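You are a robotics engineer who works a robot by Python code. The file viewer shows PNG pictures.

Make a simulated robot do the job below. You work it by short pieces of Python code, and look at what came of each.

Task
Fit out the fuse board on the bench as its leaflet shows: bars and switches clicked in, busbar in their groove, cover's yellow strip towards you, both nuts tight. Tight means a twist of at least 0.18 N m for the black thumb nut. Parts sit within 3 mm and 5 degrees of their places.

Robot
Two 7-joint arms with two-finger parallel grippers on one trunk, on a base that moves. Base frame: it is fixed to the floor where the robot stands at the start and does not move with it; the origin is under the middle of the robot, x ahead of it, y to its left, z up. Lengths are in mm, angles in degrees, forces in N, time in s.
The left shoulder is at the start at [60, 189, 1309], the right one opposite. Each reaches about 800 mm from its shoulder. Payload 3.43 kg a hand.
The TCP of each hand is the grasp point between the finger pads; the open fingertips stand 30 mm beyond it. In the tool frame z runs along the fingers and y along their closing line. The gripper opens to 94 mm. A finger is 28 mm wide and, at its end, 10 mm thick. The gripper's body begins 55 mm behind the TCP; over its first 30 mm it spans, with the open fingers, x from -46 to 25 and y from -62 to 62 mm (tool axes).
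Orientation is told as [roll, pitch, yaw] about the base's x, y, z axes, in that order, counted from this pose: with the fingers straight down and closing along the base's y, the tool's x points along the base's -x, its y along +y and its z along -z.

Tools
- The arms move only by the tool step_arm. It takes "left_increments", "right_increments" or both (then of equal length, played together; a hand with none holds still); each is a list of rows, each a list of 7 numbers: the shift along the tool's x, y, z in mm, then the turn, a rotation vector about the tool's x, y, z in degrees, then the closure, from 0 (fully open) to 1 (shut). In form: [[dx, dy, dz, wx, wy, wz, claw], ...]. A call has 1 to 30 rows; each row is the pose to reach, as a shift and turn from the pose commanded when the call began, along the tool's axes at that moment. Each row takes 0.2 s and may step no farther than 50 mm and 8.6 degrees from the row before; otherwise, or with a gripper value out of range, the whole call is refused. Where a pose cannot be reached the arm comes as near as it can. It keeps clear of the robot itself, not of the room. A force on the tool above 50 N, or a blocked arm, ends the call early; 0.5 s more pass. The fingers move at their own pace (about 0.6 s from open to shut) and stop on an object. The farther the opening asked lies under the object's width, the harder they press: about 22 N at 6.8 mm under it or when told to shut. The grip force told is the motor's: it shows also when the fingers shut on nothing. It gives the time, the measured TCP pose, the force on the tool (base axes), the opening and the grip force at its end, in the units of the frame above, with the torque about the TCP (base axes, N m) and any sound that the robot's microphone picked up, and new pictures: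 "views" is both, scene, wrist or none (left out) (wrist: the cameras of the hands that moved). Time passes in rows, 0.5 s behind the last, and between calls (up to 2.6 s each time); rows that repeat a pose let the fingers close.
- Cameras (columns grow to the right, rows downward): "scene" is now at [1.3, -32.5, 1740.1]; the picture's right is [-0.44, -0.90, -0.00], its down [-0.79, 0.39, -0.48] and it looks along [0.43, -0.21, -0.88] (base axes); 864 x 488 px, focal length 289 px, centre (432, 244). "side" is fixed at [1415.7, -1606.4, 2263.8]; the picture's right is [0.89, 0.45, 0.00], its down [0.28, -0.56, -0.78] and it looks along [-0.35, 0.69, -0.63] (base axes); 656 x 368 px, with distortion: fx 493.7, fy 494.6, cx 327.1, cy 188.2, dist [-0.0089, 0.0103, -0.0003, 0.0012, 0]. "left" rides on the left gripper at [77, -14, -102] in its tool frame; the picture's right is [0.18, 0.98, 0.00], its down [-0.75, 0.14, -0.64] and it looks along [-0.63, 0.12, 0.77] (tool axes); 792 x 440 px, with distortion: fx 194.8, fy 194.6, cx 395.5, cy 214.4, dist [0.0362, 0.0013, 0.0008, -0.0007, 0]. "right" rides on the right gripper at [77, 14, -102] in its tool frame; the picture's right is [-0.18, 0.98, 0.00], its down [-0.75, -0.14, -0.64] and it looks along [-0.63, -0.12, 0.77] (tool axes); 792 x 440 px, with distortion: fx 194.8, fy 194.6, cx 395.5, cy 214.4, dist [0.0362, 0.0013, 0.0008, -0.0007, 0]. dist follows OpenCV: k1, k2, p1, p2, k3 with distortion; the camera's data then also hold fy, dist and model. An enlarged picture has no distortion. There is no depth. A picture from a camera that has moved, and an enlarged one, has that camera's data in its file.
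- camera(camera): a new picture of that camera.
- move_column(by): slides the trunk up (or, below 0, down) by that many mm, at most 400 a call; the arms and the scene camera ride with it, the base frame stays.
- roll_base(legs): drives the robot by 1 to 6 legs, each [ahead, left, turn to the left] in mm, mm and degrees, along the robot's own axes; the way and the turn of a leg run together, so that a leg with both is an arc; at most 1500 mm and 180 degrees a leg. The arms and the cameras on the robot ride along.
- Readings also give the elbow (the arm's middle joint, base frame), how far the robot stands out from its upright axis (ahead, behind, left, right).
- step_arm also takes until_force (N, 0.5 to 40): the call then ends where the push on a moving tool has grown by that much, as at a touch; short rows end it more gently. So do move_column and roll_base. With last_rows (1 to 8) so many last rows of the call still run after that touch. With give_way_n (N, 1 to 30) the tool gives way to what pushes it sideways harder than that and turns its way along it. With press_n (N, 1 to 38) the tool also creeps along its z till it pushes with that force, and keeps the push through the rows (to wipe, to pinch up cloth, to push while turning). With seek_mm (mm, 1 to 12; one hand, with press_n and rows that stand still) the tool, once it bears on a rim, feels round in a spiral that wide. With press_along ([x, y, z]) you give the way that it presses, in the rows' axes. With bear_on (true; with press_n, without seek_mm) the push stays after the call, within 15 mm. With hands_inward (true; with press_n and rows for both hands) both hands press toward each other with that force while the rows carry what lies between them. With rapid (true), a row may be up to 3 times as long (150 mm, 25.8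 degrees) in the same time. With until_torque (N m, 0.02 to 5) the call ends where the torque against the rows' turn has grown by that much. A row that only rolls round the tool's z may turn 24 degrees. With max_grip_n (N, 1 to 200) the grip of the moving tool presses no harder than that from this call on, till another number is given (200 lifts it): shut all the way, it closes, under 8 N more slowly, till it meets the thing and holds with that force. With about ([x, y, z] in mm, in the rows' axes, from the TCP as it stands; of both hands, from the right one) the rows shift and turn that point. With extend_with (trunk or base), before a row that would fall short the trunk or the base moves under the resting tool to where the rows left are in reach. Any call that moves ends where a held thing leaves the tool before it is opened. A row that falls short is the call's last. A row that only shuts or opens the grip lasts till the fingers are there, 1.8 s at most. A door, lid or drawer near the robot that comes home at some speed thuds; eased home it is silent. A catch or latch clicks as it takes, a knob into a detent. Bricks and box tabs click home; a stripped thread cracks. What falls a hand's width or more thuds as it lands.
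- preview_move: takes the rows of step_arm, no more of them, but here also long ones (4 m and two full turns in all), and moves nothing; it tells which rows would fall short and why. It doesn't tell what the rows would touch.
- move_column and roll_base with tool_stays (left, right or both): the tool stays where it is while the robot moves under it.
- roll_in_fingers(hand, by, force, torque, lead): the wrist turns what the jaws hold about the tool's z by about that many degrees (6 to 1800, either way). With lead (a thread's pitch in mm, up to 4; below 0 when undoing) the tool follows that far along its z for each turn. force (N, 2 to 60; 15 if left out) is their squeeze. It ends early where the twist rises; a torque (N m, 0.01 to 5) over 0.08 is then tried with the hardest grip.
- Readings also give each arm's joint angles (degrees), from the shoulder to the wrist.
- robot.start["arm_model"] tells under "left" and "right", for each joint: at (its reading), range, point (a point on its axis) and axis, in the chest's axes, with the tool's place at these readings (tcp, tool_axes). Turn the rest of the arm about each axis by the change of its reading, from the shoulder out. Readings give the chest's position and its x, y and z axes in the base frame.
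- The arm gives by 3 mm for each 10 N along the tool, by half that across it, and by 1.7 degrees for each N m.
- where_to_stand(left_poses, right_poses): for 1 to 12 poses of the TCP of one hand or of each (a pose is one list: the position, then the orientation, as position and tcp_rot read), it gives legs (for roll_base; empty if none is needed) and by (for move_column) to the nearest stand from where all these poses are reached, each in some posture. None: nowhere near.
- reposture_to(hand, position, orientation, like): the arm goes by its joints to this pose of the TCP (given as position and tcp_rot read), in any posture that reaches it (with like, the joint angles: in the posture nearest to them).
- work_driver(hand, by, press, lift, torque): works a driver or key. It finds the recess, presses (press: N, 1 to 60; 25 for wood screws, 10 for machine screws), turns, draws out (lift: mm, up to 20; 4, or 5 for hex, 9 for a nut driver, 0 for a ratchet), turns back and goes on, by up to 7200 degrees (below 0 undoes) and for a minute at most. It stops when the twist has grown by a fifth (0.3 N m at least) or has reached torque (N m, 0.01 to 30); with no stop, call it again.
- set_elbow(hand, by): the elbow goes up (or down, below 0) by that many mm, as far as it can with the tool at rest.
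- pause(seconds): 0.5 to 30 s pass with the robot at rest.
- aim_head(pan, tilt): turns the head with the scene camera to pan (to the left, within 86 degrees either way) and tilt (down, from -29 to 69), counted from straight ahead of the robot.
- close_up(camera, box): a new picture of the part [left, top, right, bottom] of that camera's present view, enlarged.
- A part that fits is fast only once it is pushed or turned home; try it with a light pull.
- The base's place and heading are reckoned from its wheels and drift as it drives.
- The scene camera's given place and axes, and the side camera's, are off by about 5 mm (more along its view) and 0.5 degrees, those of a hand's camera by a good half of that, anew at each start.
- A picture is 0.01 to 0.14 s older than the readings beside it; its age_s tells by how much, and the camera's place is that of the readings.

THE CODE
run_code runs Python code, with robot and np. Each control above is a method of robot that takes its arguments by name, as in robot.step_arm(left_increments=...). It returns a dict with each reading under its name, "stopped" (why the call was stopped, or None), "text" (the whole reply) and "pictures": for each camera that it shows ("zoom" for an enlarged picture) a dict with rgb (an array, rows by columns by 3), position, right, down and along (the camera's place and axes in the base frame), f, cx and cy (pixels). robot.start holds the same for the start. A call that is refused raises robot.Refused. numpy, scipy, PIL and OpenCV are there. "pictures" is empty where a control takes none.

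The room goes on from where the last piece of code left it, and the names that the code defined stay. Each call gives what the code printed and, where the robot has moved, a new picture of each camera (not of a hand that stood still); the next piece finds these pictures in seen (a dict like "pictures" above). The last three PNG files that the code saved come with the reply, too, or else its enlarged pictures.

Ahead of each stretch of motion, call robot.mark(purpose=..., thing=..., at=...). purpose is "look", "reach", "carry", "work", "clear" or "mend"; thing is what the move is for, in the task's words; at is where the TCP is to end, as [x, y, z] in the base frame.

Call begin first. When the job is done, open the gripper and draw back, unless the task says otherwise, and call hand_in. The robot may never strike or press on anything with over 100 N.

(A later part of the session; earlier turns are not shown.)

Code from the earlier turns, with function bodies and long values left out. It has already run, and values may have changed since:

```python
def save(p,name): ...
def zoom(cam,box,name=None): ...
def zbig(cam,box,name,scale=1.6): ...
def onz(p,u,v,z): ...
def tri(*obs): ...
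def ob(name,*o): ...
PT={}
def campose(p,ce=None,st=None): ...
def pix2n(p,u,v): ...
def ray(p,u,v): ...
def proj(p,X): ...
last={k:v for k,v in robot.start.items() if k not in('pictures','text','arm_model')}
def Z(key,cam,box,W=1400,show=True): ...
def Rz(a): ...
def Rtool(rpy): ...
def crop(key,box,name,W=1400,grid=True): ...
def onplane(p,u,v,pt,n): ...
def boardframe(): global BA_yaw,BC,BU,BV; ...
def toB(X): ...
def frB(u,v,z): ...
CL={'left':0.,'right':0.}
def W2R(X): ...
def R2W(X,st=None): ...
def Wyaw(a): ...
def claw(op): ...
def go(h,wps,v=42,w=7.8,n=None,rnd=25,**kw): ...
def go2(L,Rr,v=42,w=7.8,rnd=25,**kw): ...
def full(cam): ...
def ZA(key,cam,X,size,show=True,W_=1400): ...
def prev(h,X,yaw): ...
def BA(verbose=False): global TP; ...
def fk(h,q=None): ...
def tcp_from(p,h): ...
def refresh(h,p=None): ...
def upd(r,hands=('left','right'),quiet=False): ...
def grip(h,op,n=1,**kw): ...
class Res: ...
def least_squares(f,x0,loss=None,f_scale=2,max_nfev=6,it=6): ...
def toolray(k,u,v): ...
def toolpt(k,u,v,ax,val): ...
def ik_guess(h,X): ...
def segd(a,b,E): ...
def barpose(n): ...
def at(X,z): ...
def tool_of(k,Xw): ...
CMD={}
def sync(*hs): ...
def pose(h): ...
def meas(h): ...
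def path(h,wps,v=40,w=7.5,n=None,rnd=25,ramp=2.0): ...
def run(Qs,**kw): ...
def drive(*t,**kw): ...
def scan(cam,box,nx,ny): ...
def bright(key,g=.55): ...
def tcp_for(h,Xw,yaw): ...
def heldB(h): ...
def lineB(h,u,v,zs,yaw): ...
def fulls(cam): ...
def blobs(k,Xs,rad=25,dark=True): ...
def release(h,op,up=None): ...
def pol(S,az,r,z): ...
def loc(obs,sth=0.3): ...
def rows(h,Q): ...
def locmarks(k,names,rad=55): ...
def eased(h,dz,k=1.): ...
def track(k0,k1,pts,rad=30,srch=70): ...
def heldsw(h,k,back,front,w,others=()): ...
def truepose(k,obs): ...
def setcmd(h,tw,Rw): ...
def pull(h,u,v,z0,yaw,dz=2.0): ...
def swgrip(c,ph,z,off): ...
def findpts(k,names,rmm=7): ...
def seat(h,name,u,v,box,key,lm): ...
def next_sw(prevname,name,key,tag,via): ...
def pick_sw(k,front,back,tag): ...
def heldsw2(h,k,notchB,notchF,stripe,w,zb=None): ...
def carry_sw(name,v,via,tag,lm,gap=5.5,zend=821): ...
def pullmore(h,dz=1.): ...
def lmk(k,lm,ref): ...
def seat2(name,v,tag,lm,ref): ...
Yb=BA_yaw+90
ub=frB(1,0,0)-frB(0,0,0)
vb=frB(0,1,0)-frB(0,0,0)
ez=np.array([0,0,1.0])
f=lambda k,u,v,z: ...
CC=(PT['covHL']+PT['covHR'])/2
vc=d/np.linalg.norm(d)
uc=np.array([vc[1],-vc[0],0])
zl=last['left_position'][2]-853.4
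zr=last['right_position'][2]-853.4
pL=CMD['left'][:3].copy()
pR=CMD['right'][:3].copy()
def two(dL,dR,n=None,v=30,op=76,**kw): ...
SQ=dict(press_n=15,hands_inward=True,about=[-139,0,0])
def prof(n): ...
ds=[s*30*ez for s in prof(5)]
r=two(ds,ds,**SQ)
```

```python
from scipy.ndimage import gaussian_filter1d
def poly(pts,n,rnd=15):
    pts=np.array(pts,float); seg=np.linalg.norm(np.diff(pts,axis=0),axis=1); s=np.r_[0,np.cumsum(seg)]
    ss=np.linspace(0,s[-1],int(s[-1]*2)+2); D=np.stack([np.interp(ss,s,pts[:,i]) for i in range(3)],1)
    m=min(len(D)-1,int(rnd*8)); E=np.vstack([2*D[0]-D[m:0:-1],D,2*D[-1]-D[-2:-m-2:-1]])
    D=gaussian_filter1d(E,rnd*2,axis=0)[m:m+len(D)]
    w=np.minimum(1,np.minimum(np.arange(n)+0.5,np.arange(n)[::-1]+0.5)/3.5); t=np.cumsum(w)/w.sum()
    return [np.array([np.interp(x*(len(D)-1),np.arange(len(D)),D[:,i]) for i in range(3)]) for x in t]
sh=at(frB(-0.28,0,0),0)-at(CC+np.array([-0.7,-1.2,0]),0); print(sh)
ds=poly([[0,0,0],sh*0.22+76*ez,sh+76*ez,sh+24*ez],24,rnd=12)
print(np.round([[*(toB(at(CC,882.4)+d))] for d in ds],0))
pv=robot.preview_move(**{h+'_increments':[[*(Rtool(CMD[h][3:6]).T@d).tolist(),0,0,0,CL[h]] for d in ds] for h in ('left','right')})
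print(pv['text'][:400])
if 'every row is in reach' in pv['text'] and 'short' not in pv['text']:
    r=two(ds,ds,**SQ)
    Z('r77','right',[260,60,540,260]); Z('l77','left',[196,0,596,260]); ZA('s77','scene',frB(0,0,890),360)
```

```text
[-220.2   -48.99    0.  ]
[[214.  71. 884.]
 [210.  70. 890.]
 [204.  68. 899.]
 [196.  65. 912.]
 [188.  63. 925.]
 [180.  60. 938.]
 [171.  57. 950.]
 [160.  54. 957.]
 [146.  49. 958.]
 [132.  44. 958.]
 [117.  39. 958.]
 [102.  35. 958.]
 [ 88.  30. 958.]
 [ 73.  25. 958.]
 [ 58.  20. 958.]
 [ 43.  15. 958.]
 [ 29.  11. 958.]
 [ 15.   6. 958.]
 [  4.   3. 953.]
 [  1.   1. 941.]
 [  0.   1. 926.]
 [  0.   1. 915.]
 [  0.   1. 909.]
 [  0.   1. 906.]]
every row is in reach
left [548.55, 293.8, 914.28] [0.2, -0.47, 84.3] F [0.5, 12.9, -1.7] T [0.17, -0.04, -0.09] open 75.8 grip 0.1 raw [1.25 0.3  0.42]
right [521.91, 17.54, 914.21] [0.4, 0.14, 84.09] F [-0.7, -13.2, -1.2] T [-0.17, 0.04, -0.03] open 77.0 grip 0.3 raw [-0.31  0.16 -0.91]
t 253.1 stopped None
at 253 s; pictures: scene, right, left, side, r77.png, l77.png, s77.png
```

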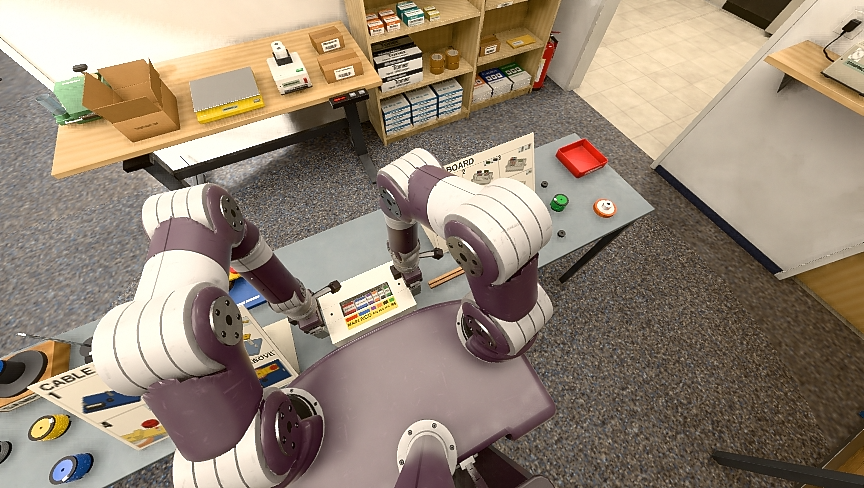

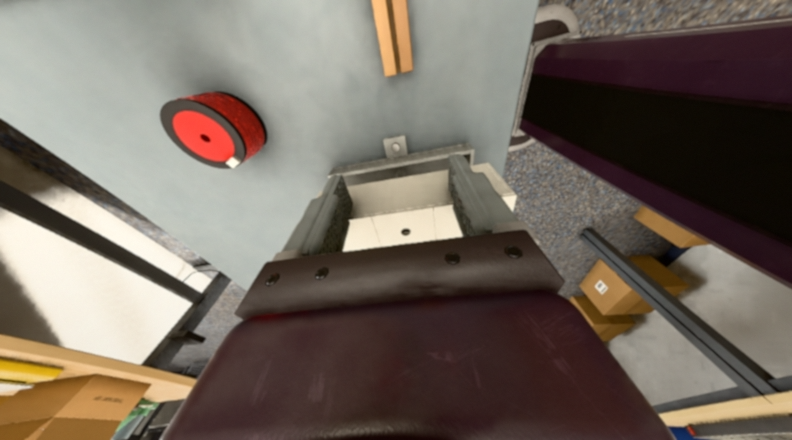

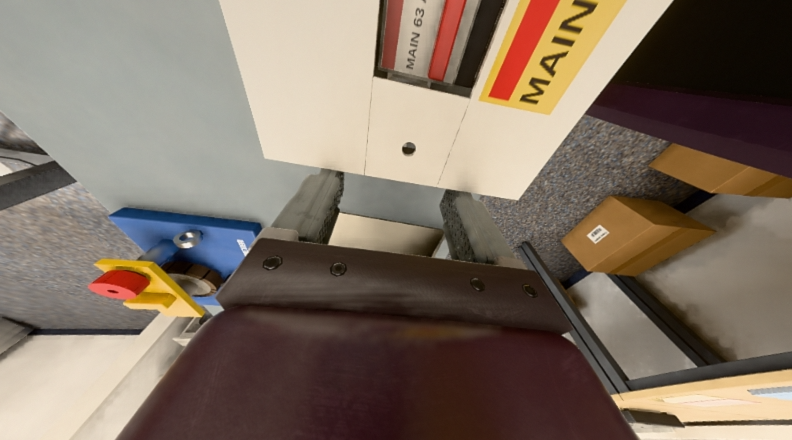

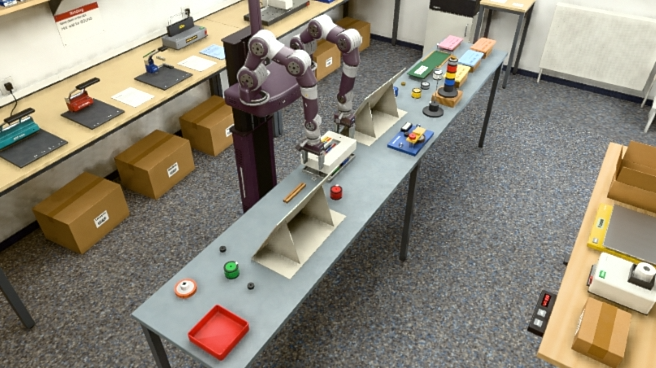

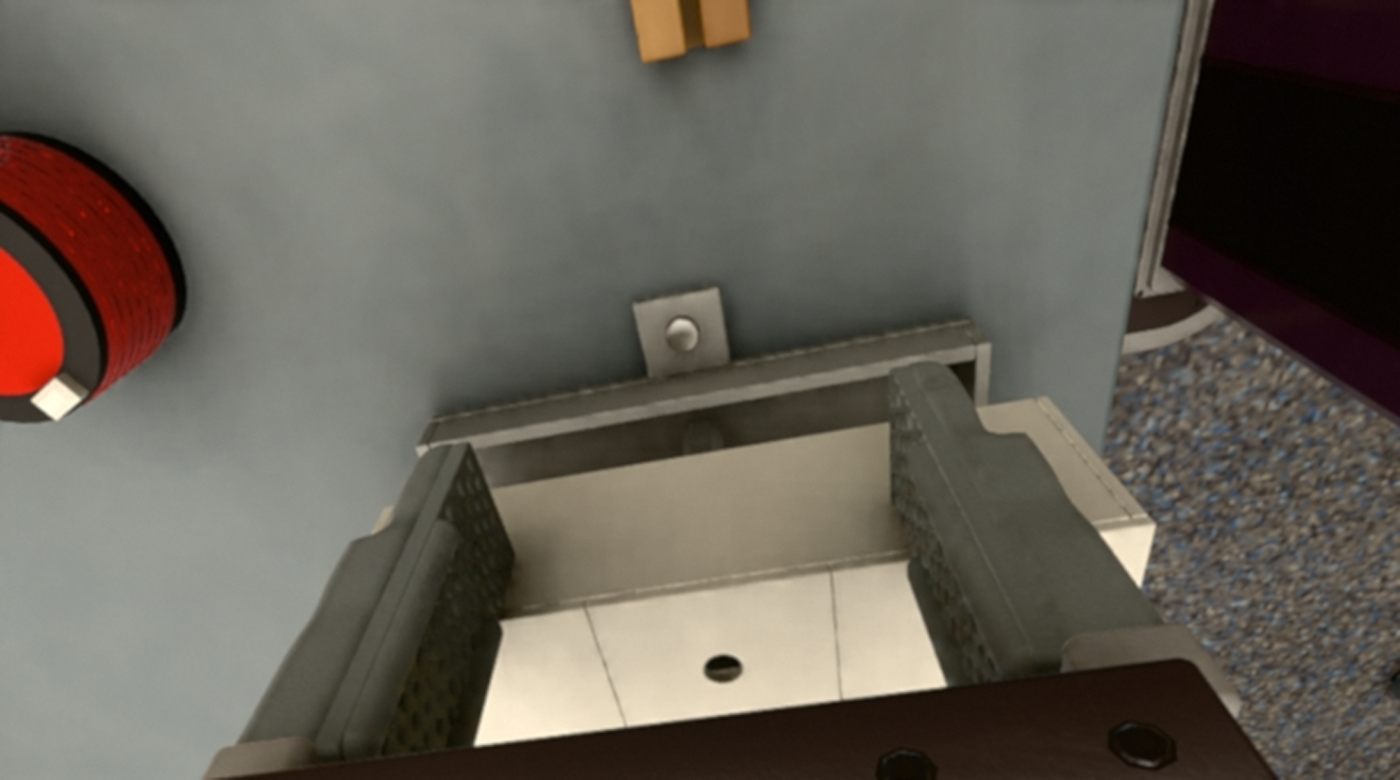

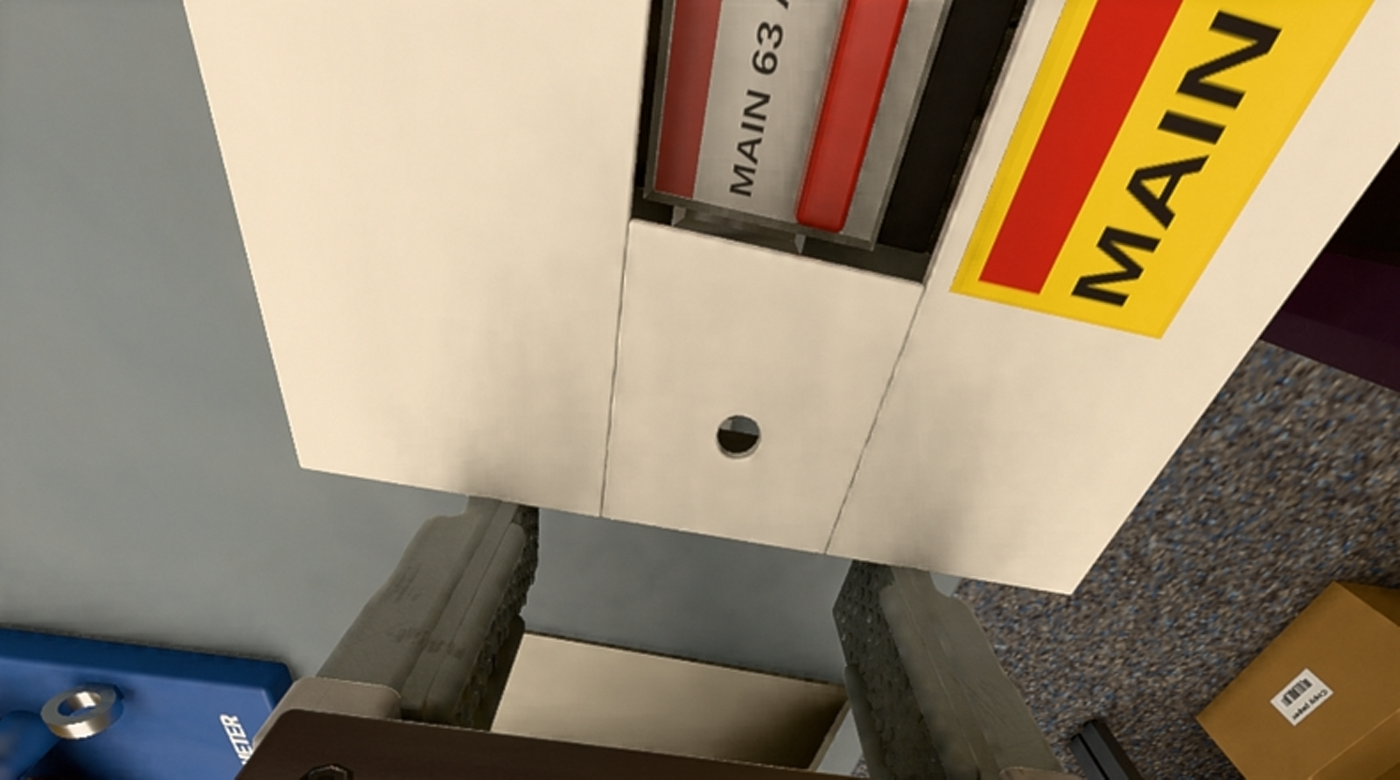

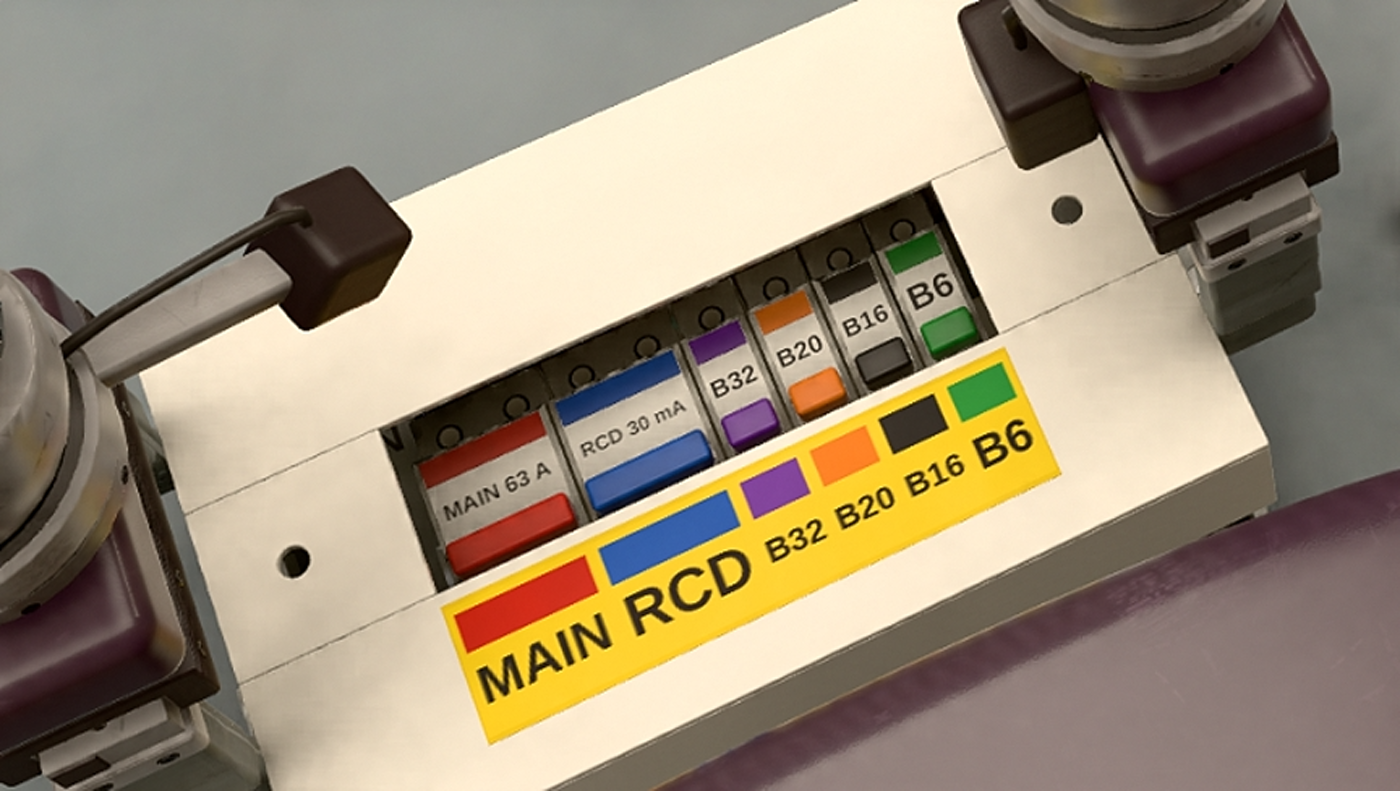

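```python
zc=906.0
print('scene holes',f('s77',293,561,zc),f('s77',1067,210,zc),' studs(s73)',f('s73',596,637,888.3),f('s73',1064,422,888.3))
print('scene ref now: screw B6',f('s77',902,231,856.7),'B16',f('s77',840,260,856.7),' s73:',f('s73',962,422,856.7),f('s73',922,440,856.7))
print('left: window',f('l77',631,219,zc),f('l77',923,285,zc),'hole',f('l77',738,437,zc),'nose',f('l77',643,198,875.6),f('l77',874,250,875.6))
print('right: hole',f('r77',723,668,zc),'edge',f('r77',586,608,zc),f('r77',832,571,zc),'corner',f('r77',1156,523,zc),'bottom corner',f('r77',1046,397,zc-52),'rim',f('r77',991,343,820.9),f('r77',417,445,820.9),'ear',f('r77',682,334,807.4))
ZA('d77','side',frB(0,0,870),360)
```

```text
scene holes [ -0.29 103.85] [  -1.42 -104.38]  studs(s73) [ -0.01 103.79] [  -0.17 -104.07]
scene ref now: screw B6 [ 32.29 -64.52] B16 [ 32.09 -46.11]  s73: [ 32.15 -65.55] [ 32.24 -46.46]
left: window [22.34 73.64] [-23.21  73.8 ] hole [ -0.39 102.61] nose [22.72 73.54] [-22.18  73.49]
right: hole [  -0.53 -104.59] edge [  22.72 -125.58] [ -24.09 -125.52] corner [ -80.94 -125.28] bottom corner [ -80.92 -124.75] rim [ -78.87 -124.82] [  80.25 -125.27] ear [   1.03 -137.4 ]
at 253 s; pictures: d77.png
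```

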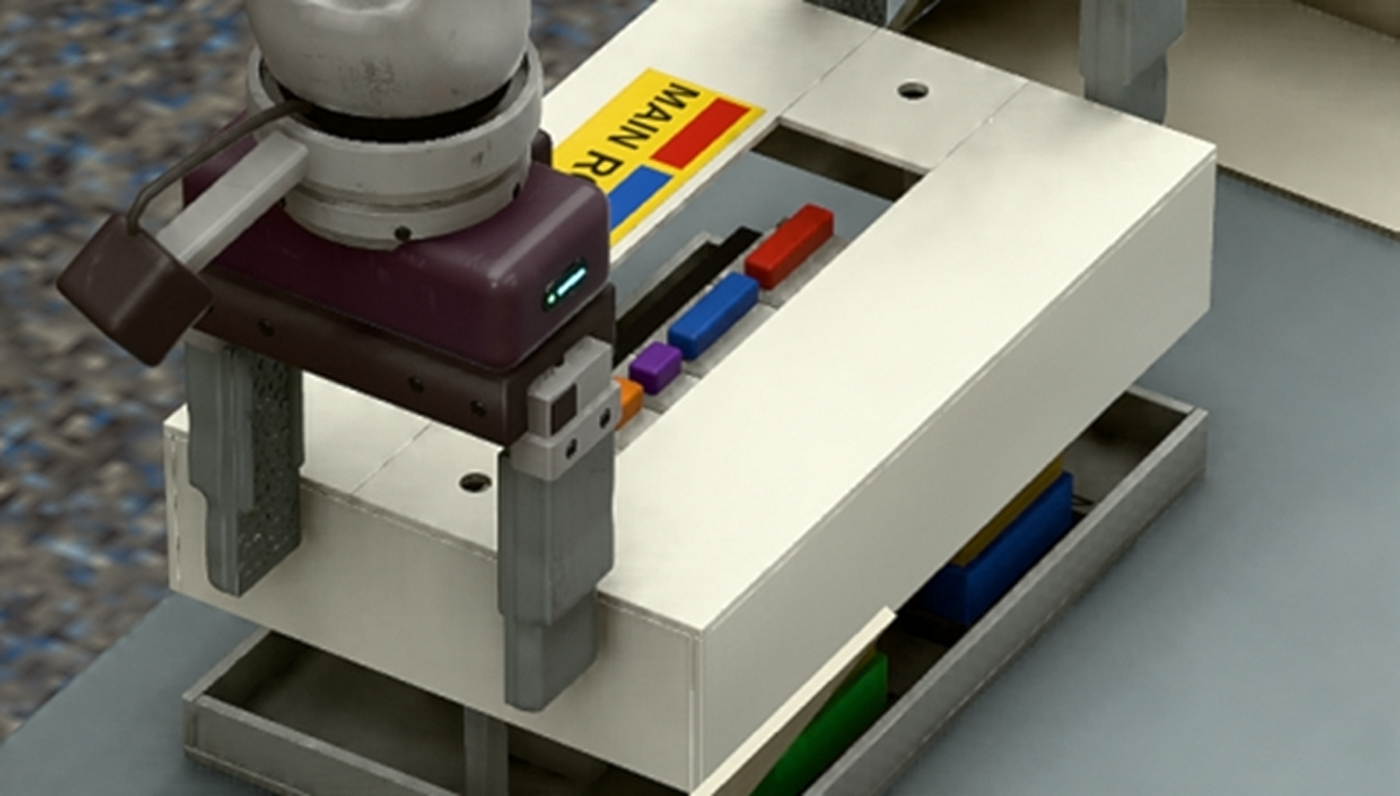

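```python
def both(d,yaw=0,n=4,pf=None,**kw):
    out={}
    for h in ('left','right'):
        R_=Rtool(CMD[h][3:6])
        out[h+'_increments']=[[*(R_.T@(s*np.array(d,float))).tolist(),0,0,float(-yaw*s),CL[h]] for s in (prof(n) if pf is None else pf)]
    r=robot.step_arm(**out,**kw); upd(r); return r
r=both(0.9*ub+0.4*vb-13.3*ez,0.2,n=4,**SQ)
Z('r78','right',[260,60,540,260]); Z('l78','left',[300,0,560,180]); ZA('s78','scene',frB(0,0,890),300)
```

```text
left [550.52, 294.03, 901.09] [0.08, -0.5, 84.33] F [-0.3, 14.2, -1.5] T [0.16, -0.01, -0.3] open 75.8 grip 0.4 raw [-0.22 -0.43  0.71]
right [523.43, 17.26, 900.77] [0.3, 0.11, 84.07] F [-0.5, -14.6, -1.3] T [-0.13, -0.02, -0.08] open 77.0 grip 0.2 raw [-0.43  0.24 -0.57]
t 254.4 stopped None
at 254 s; pictures: scene, right, left, side, r78.png, l78.png, s78.png
```

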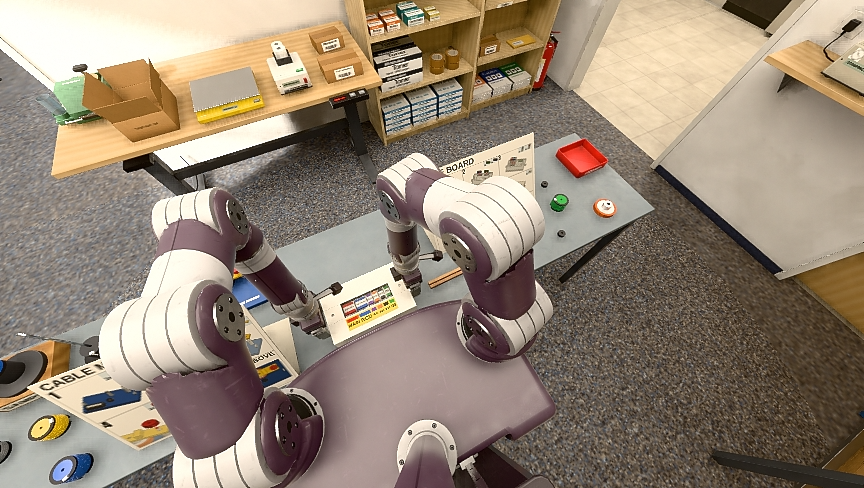

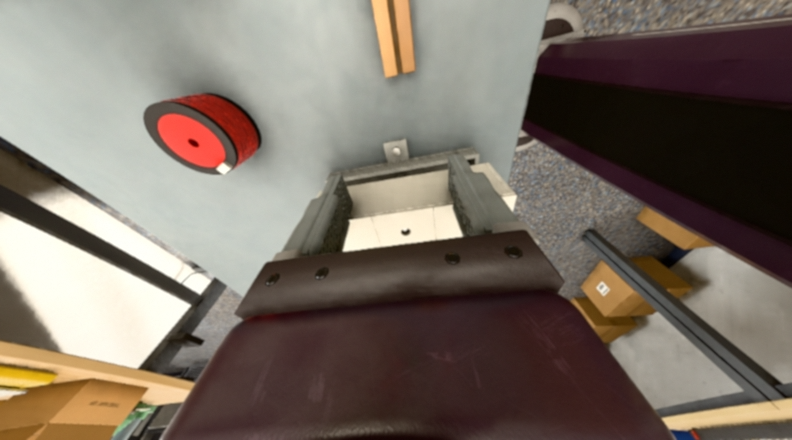

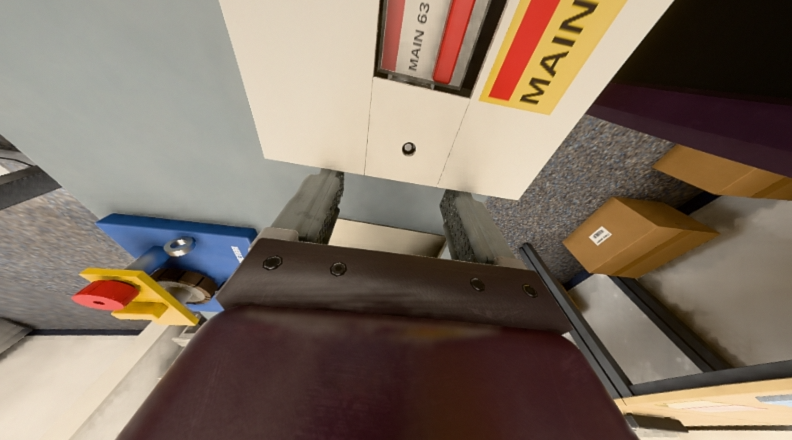

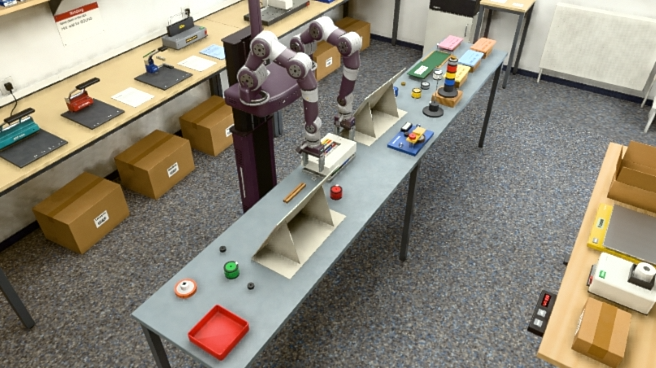

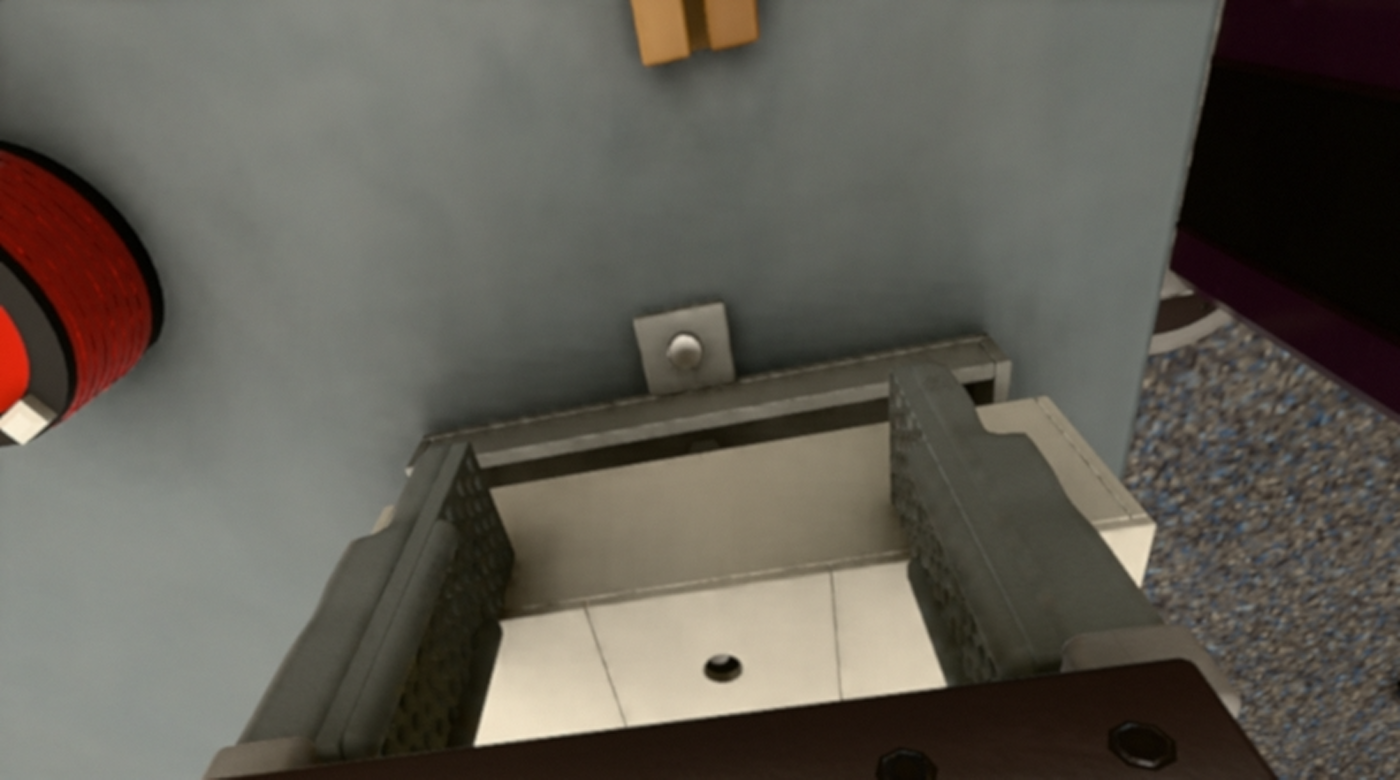

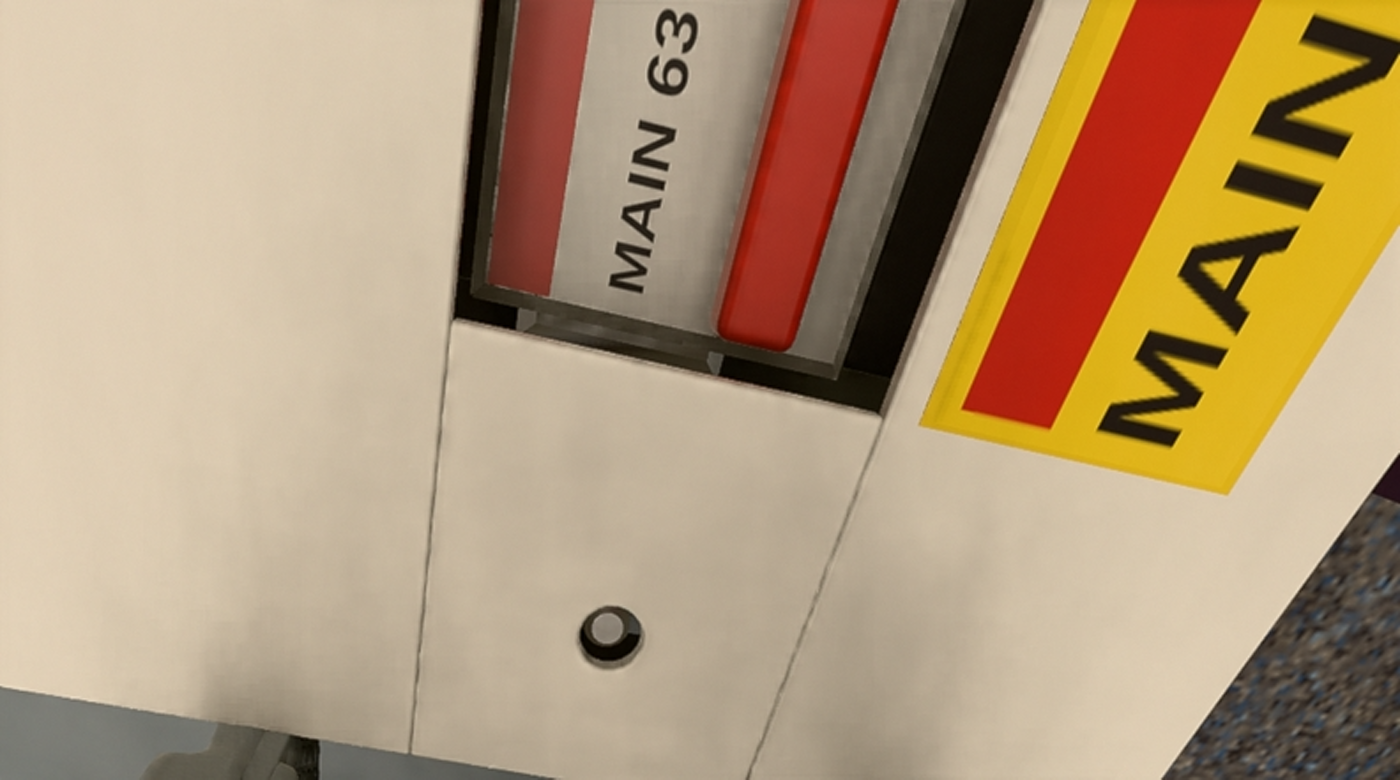

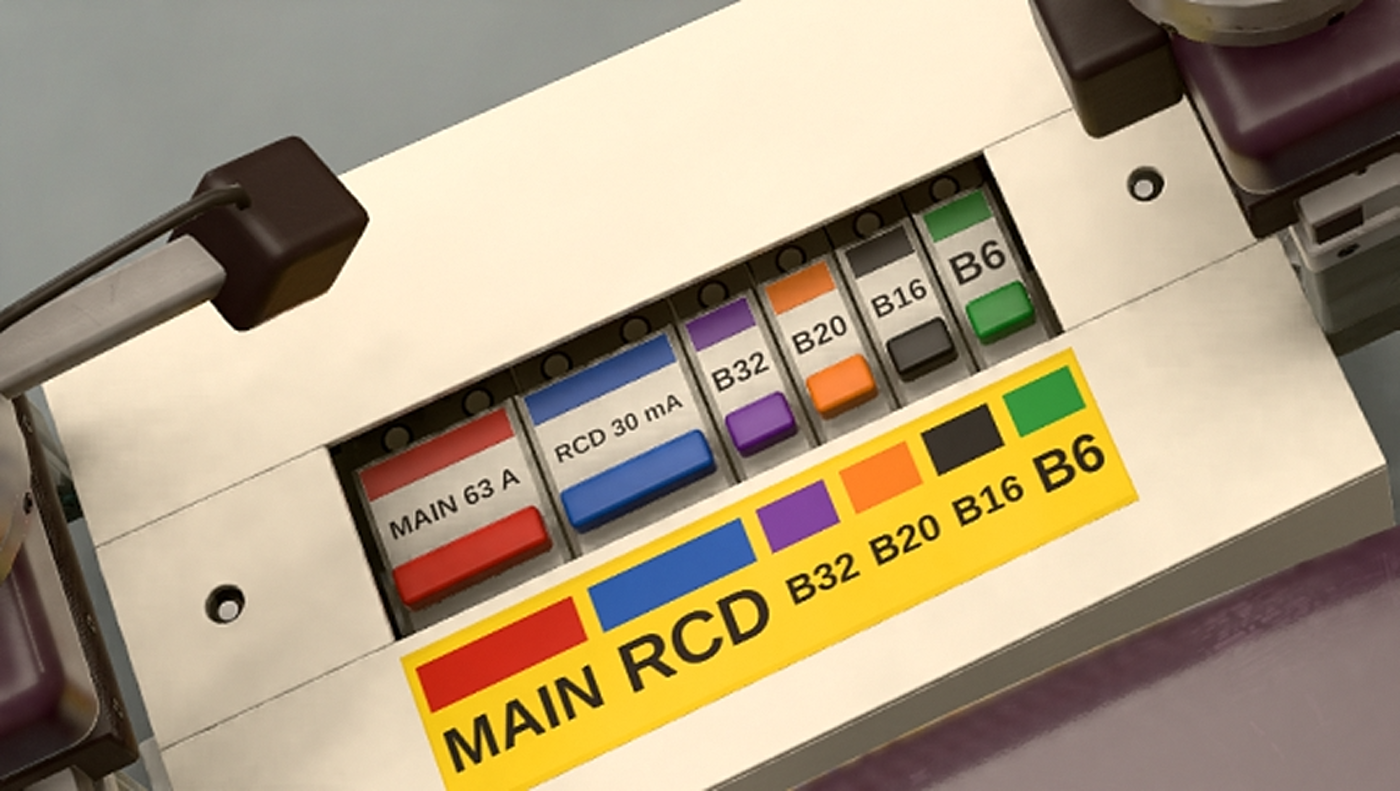

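```python
zc=892.7
print('scene L',f('s78',224,604,zc)-f('s78',230,610,888.3),'R',f('s78',1146,184,zc)-f('s78',1147,190,888.3))
print('left',f('l78',611,637,zc)-f('l78',607,629,888.3),'window',f('l78',454,318,zc),f('l78',882,415,zc),'nose',f('l78',471,295,875.6),f('l78',837,379,875.6))
print('right',f('r78',723,668,zc)-f('r78',721,655,888.3))
print('scene window R',f('s78',984,151,zc),f('s78',1063,332,zc),'nose',f('s78',983,186,875.6),f('s78',1046,338,875.6),'window L',f('s78',327,446,zc),f('s78',396,639,zc),'nose',f('s78',353,466,875.6))
```

```text
scene L [ 0.09 -0.08] R [-0.3  -0.07]
left [-0.13 -0.76] window [24.31 73.99] [-21.43  74.13] nose [23.9  73.42] [-20.53  73.53]
right [-0.3 -0.5]
scene window R [ 22.17 -75.15] [-23.64 -74.5 ] nose [ 21.57 -72.3 ] [-17.19 -71.15] window L [22.91 74.66] [-22.7   74.74] nose [23.17 73.58]
at 254 s; pictures: none, as the robot has not moved
```

```python
try:
    r=both(0.15*ub+0.2*vb-21.5*ez,0.03,pf=np.arange(1,10)/9,until_force=6,**SQ)
except robot.Refused as e:
    print('refused',e)
Z('r79','right',[260,60,540,260]); ZA('d79','side',frB(0,0,860),360); ZA('s79','scene',frB(0,0,875),300)
```

```text
> stopped in row 9 (left hand): the force on the tool changed by as much as was asked; the commanded pose now lies on the row's line, as far along as the tool got
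left [550.22, 295.14, 880.5] [0.09, -0.5, 84.32] F [-0.3, 0.8, -0.7] T [0.01, 0.02, 0.03] open 75.8 grip 0.0 raw [-0.12 -1.04  1.1 ]
right [522.96, 17.49, 880.03] [0.35, 0.14, 84.2] F [-0.4, -1.9, 0.2] T [0.01, 0.01, -0.04] open 76.8 grip 0.1 raw [-0.36  1.21  1.27]
t 256.9 stopped stopped in row 9 (left hand): the force on the tool changed by as much as was asked; the commanded pose now lies on the row's line, as far along as the tool got
at 257 s; pictures: scene, right, left, side, r79.png, d79.png, s79.png
```

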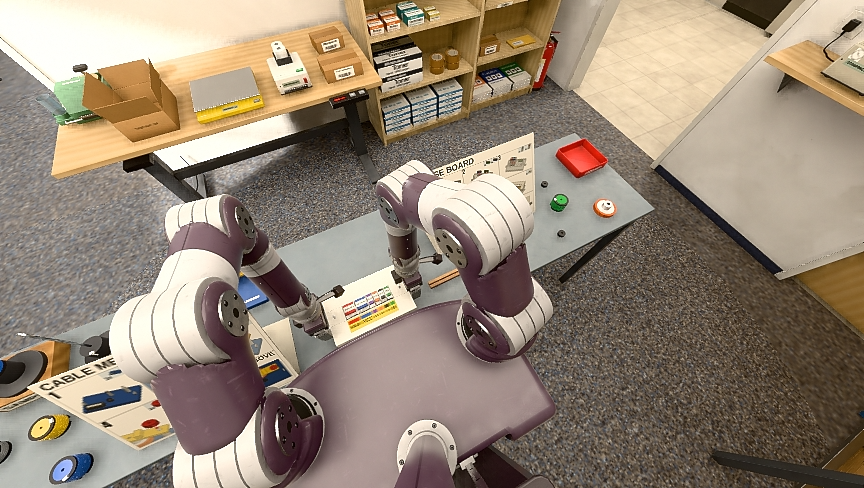

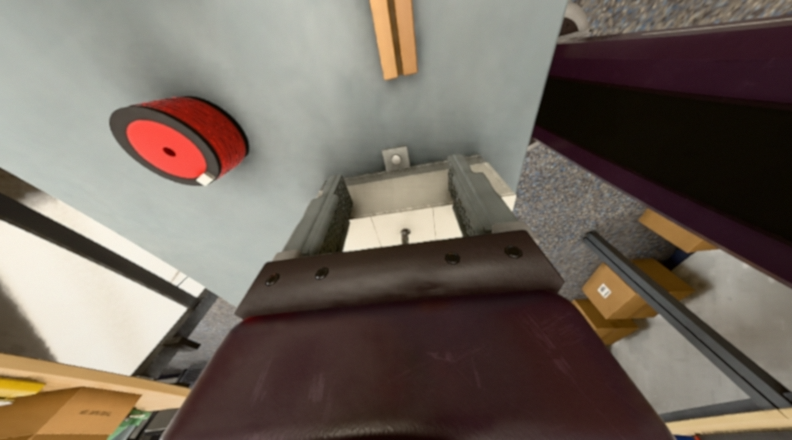

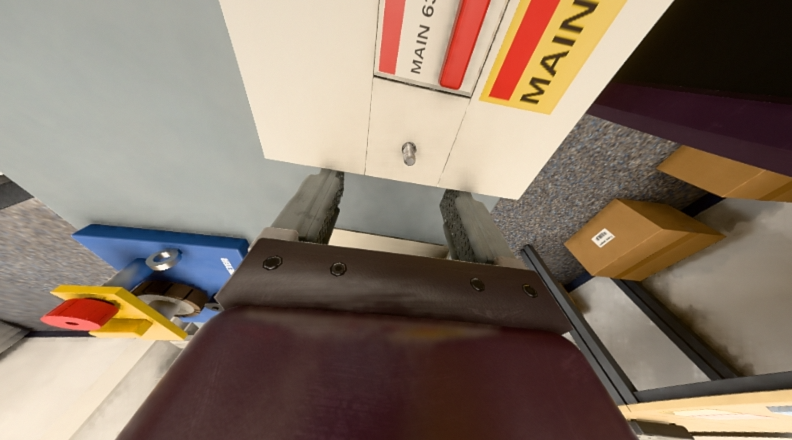

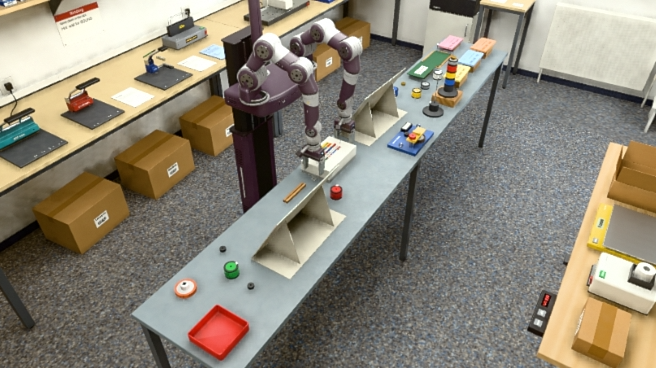

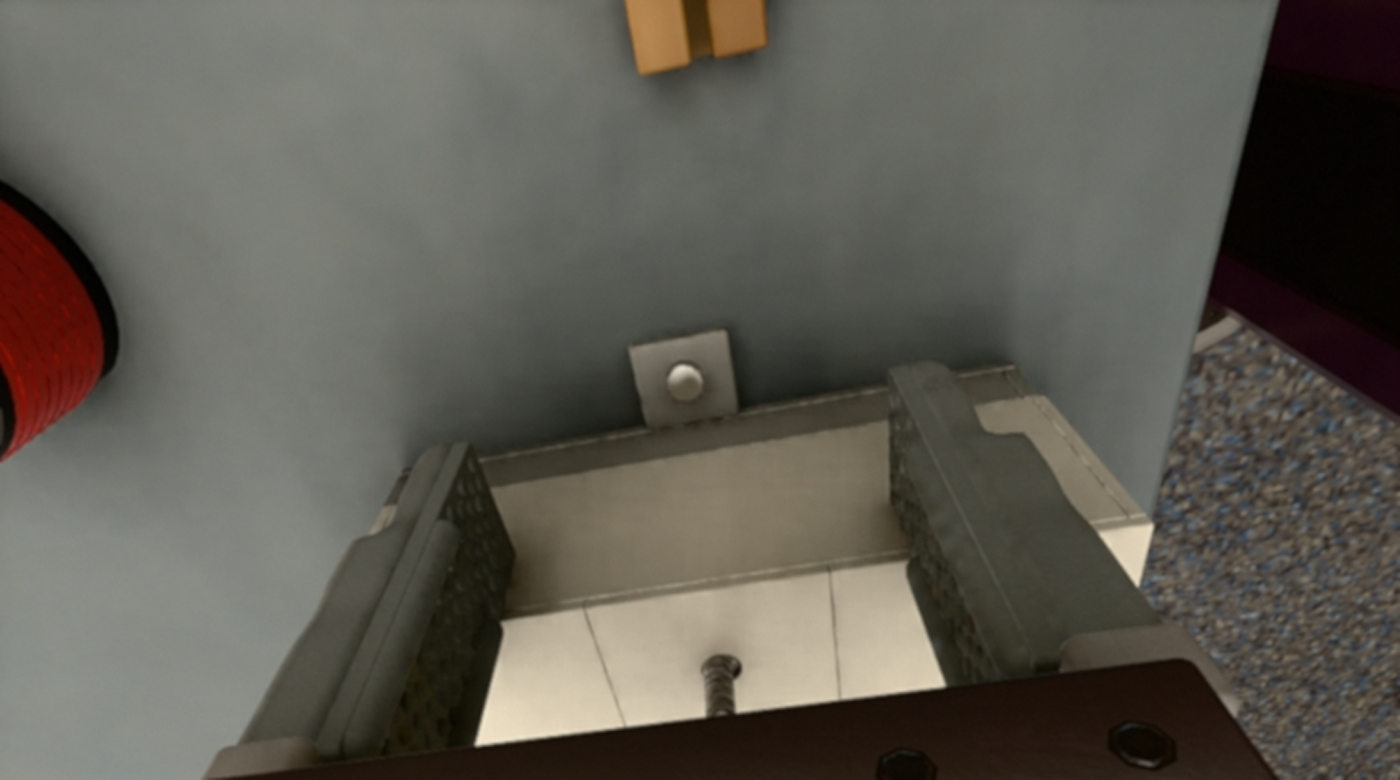

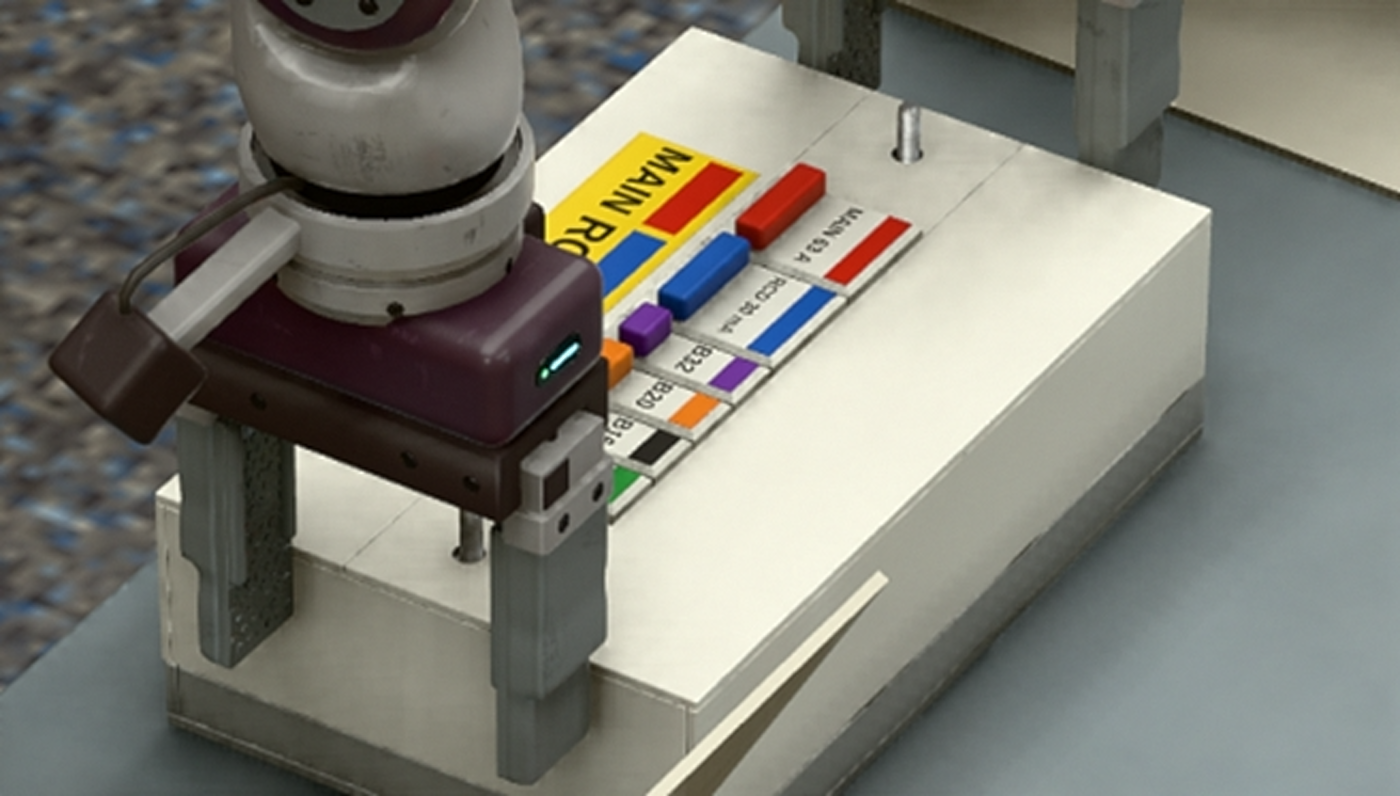

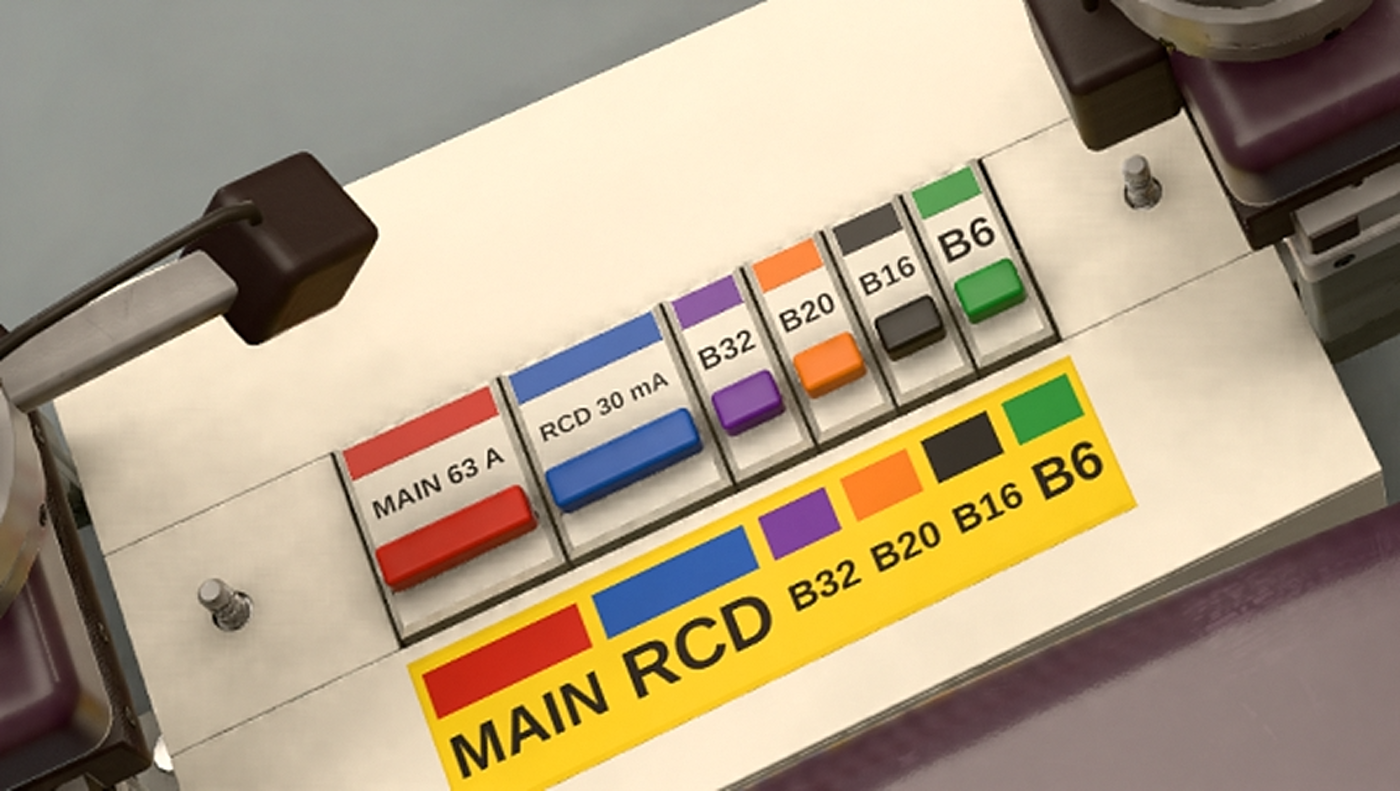

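```python
sync('left','right')
pL=CMD['left'][:3].copy(); pR=CMD['right'][:3].copy()
eL=pL+12*vb-15*ub+85*ez; eR=pR-50*vb+85*ez
robot.mark(purpose='clear',thing='cover',at=[float(x) for x in W2R(eR)])
r=go2([(pL+10*vb+3*ez,Yb,76),(eL,Yb,50)],[(pR-10*vb+3*ez,Yb,76),(eR,Yb,50)],v=24,rnd=5)
robot.mark(purpose='reach',thing='black thumb nuts',at=[float(x) for x in W2R(at(PT['nut2'],837))])
r=drive((125,-440,-5.6))
ZA('s80','scene',[520,-560,820],700)
ZA('d80','side',[515,-610,810],320)
```

```text
left [534.83, 308.38, 965.2] [-0.02, 0.14, 84.3] F [0.3, 0.1, 0.3] T [0.03, 0.02, 0.04] open 51.4 grip 0.1 raw [1.17 0.42 0.5 ]
right [518.65, -31.58, 965.63] [-0.07, -0.01, 84.34] F [-0.2, -0.6, -0.1] T [-0.02, 0.04, 0.0] open 50.9 grip 0.1 raw [0.75 0.38 0.17]
t 259.1 stopped None
   miss left [-1.62 -0.16 -0.3 ]
   miss right [0.54 0.69 0.6 ]
left [440.69, -301.36, 965.79] [-0.16, -0.09, 84.61] F [0.2, 0.5, -0.6] T [0.04, -0.02, -0.02] open 51.4 grip 0.0 raw [1.21 0.06 1.11]
right [426.81, -641.86, 965.14] [-0.19, -0.29, 84.72] F [-0.2, 0.1, -0.4] T [0.02, -0.01, -0.02] open 50.9 grip 0.1 raw [0.99 1.06 0.46]
t 262.5 stopped None
at 262 s; pictures: scene, right, left, side, s80.png, d80.png
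```

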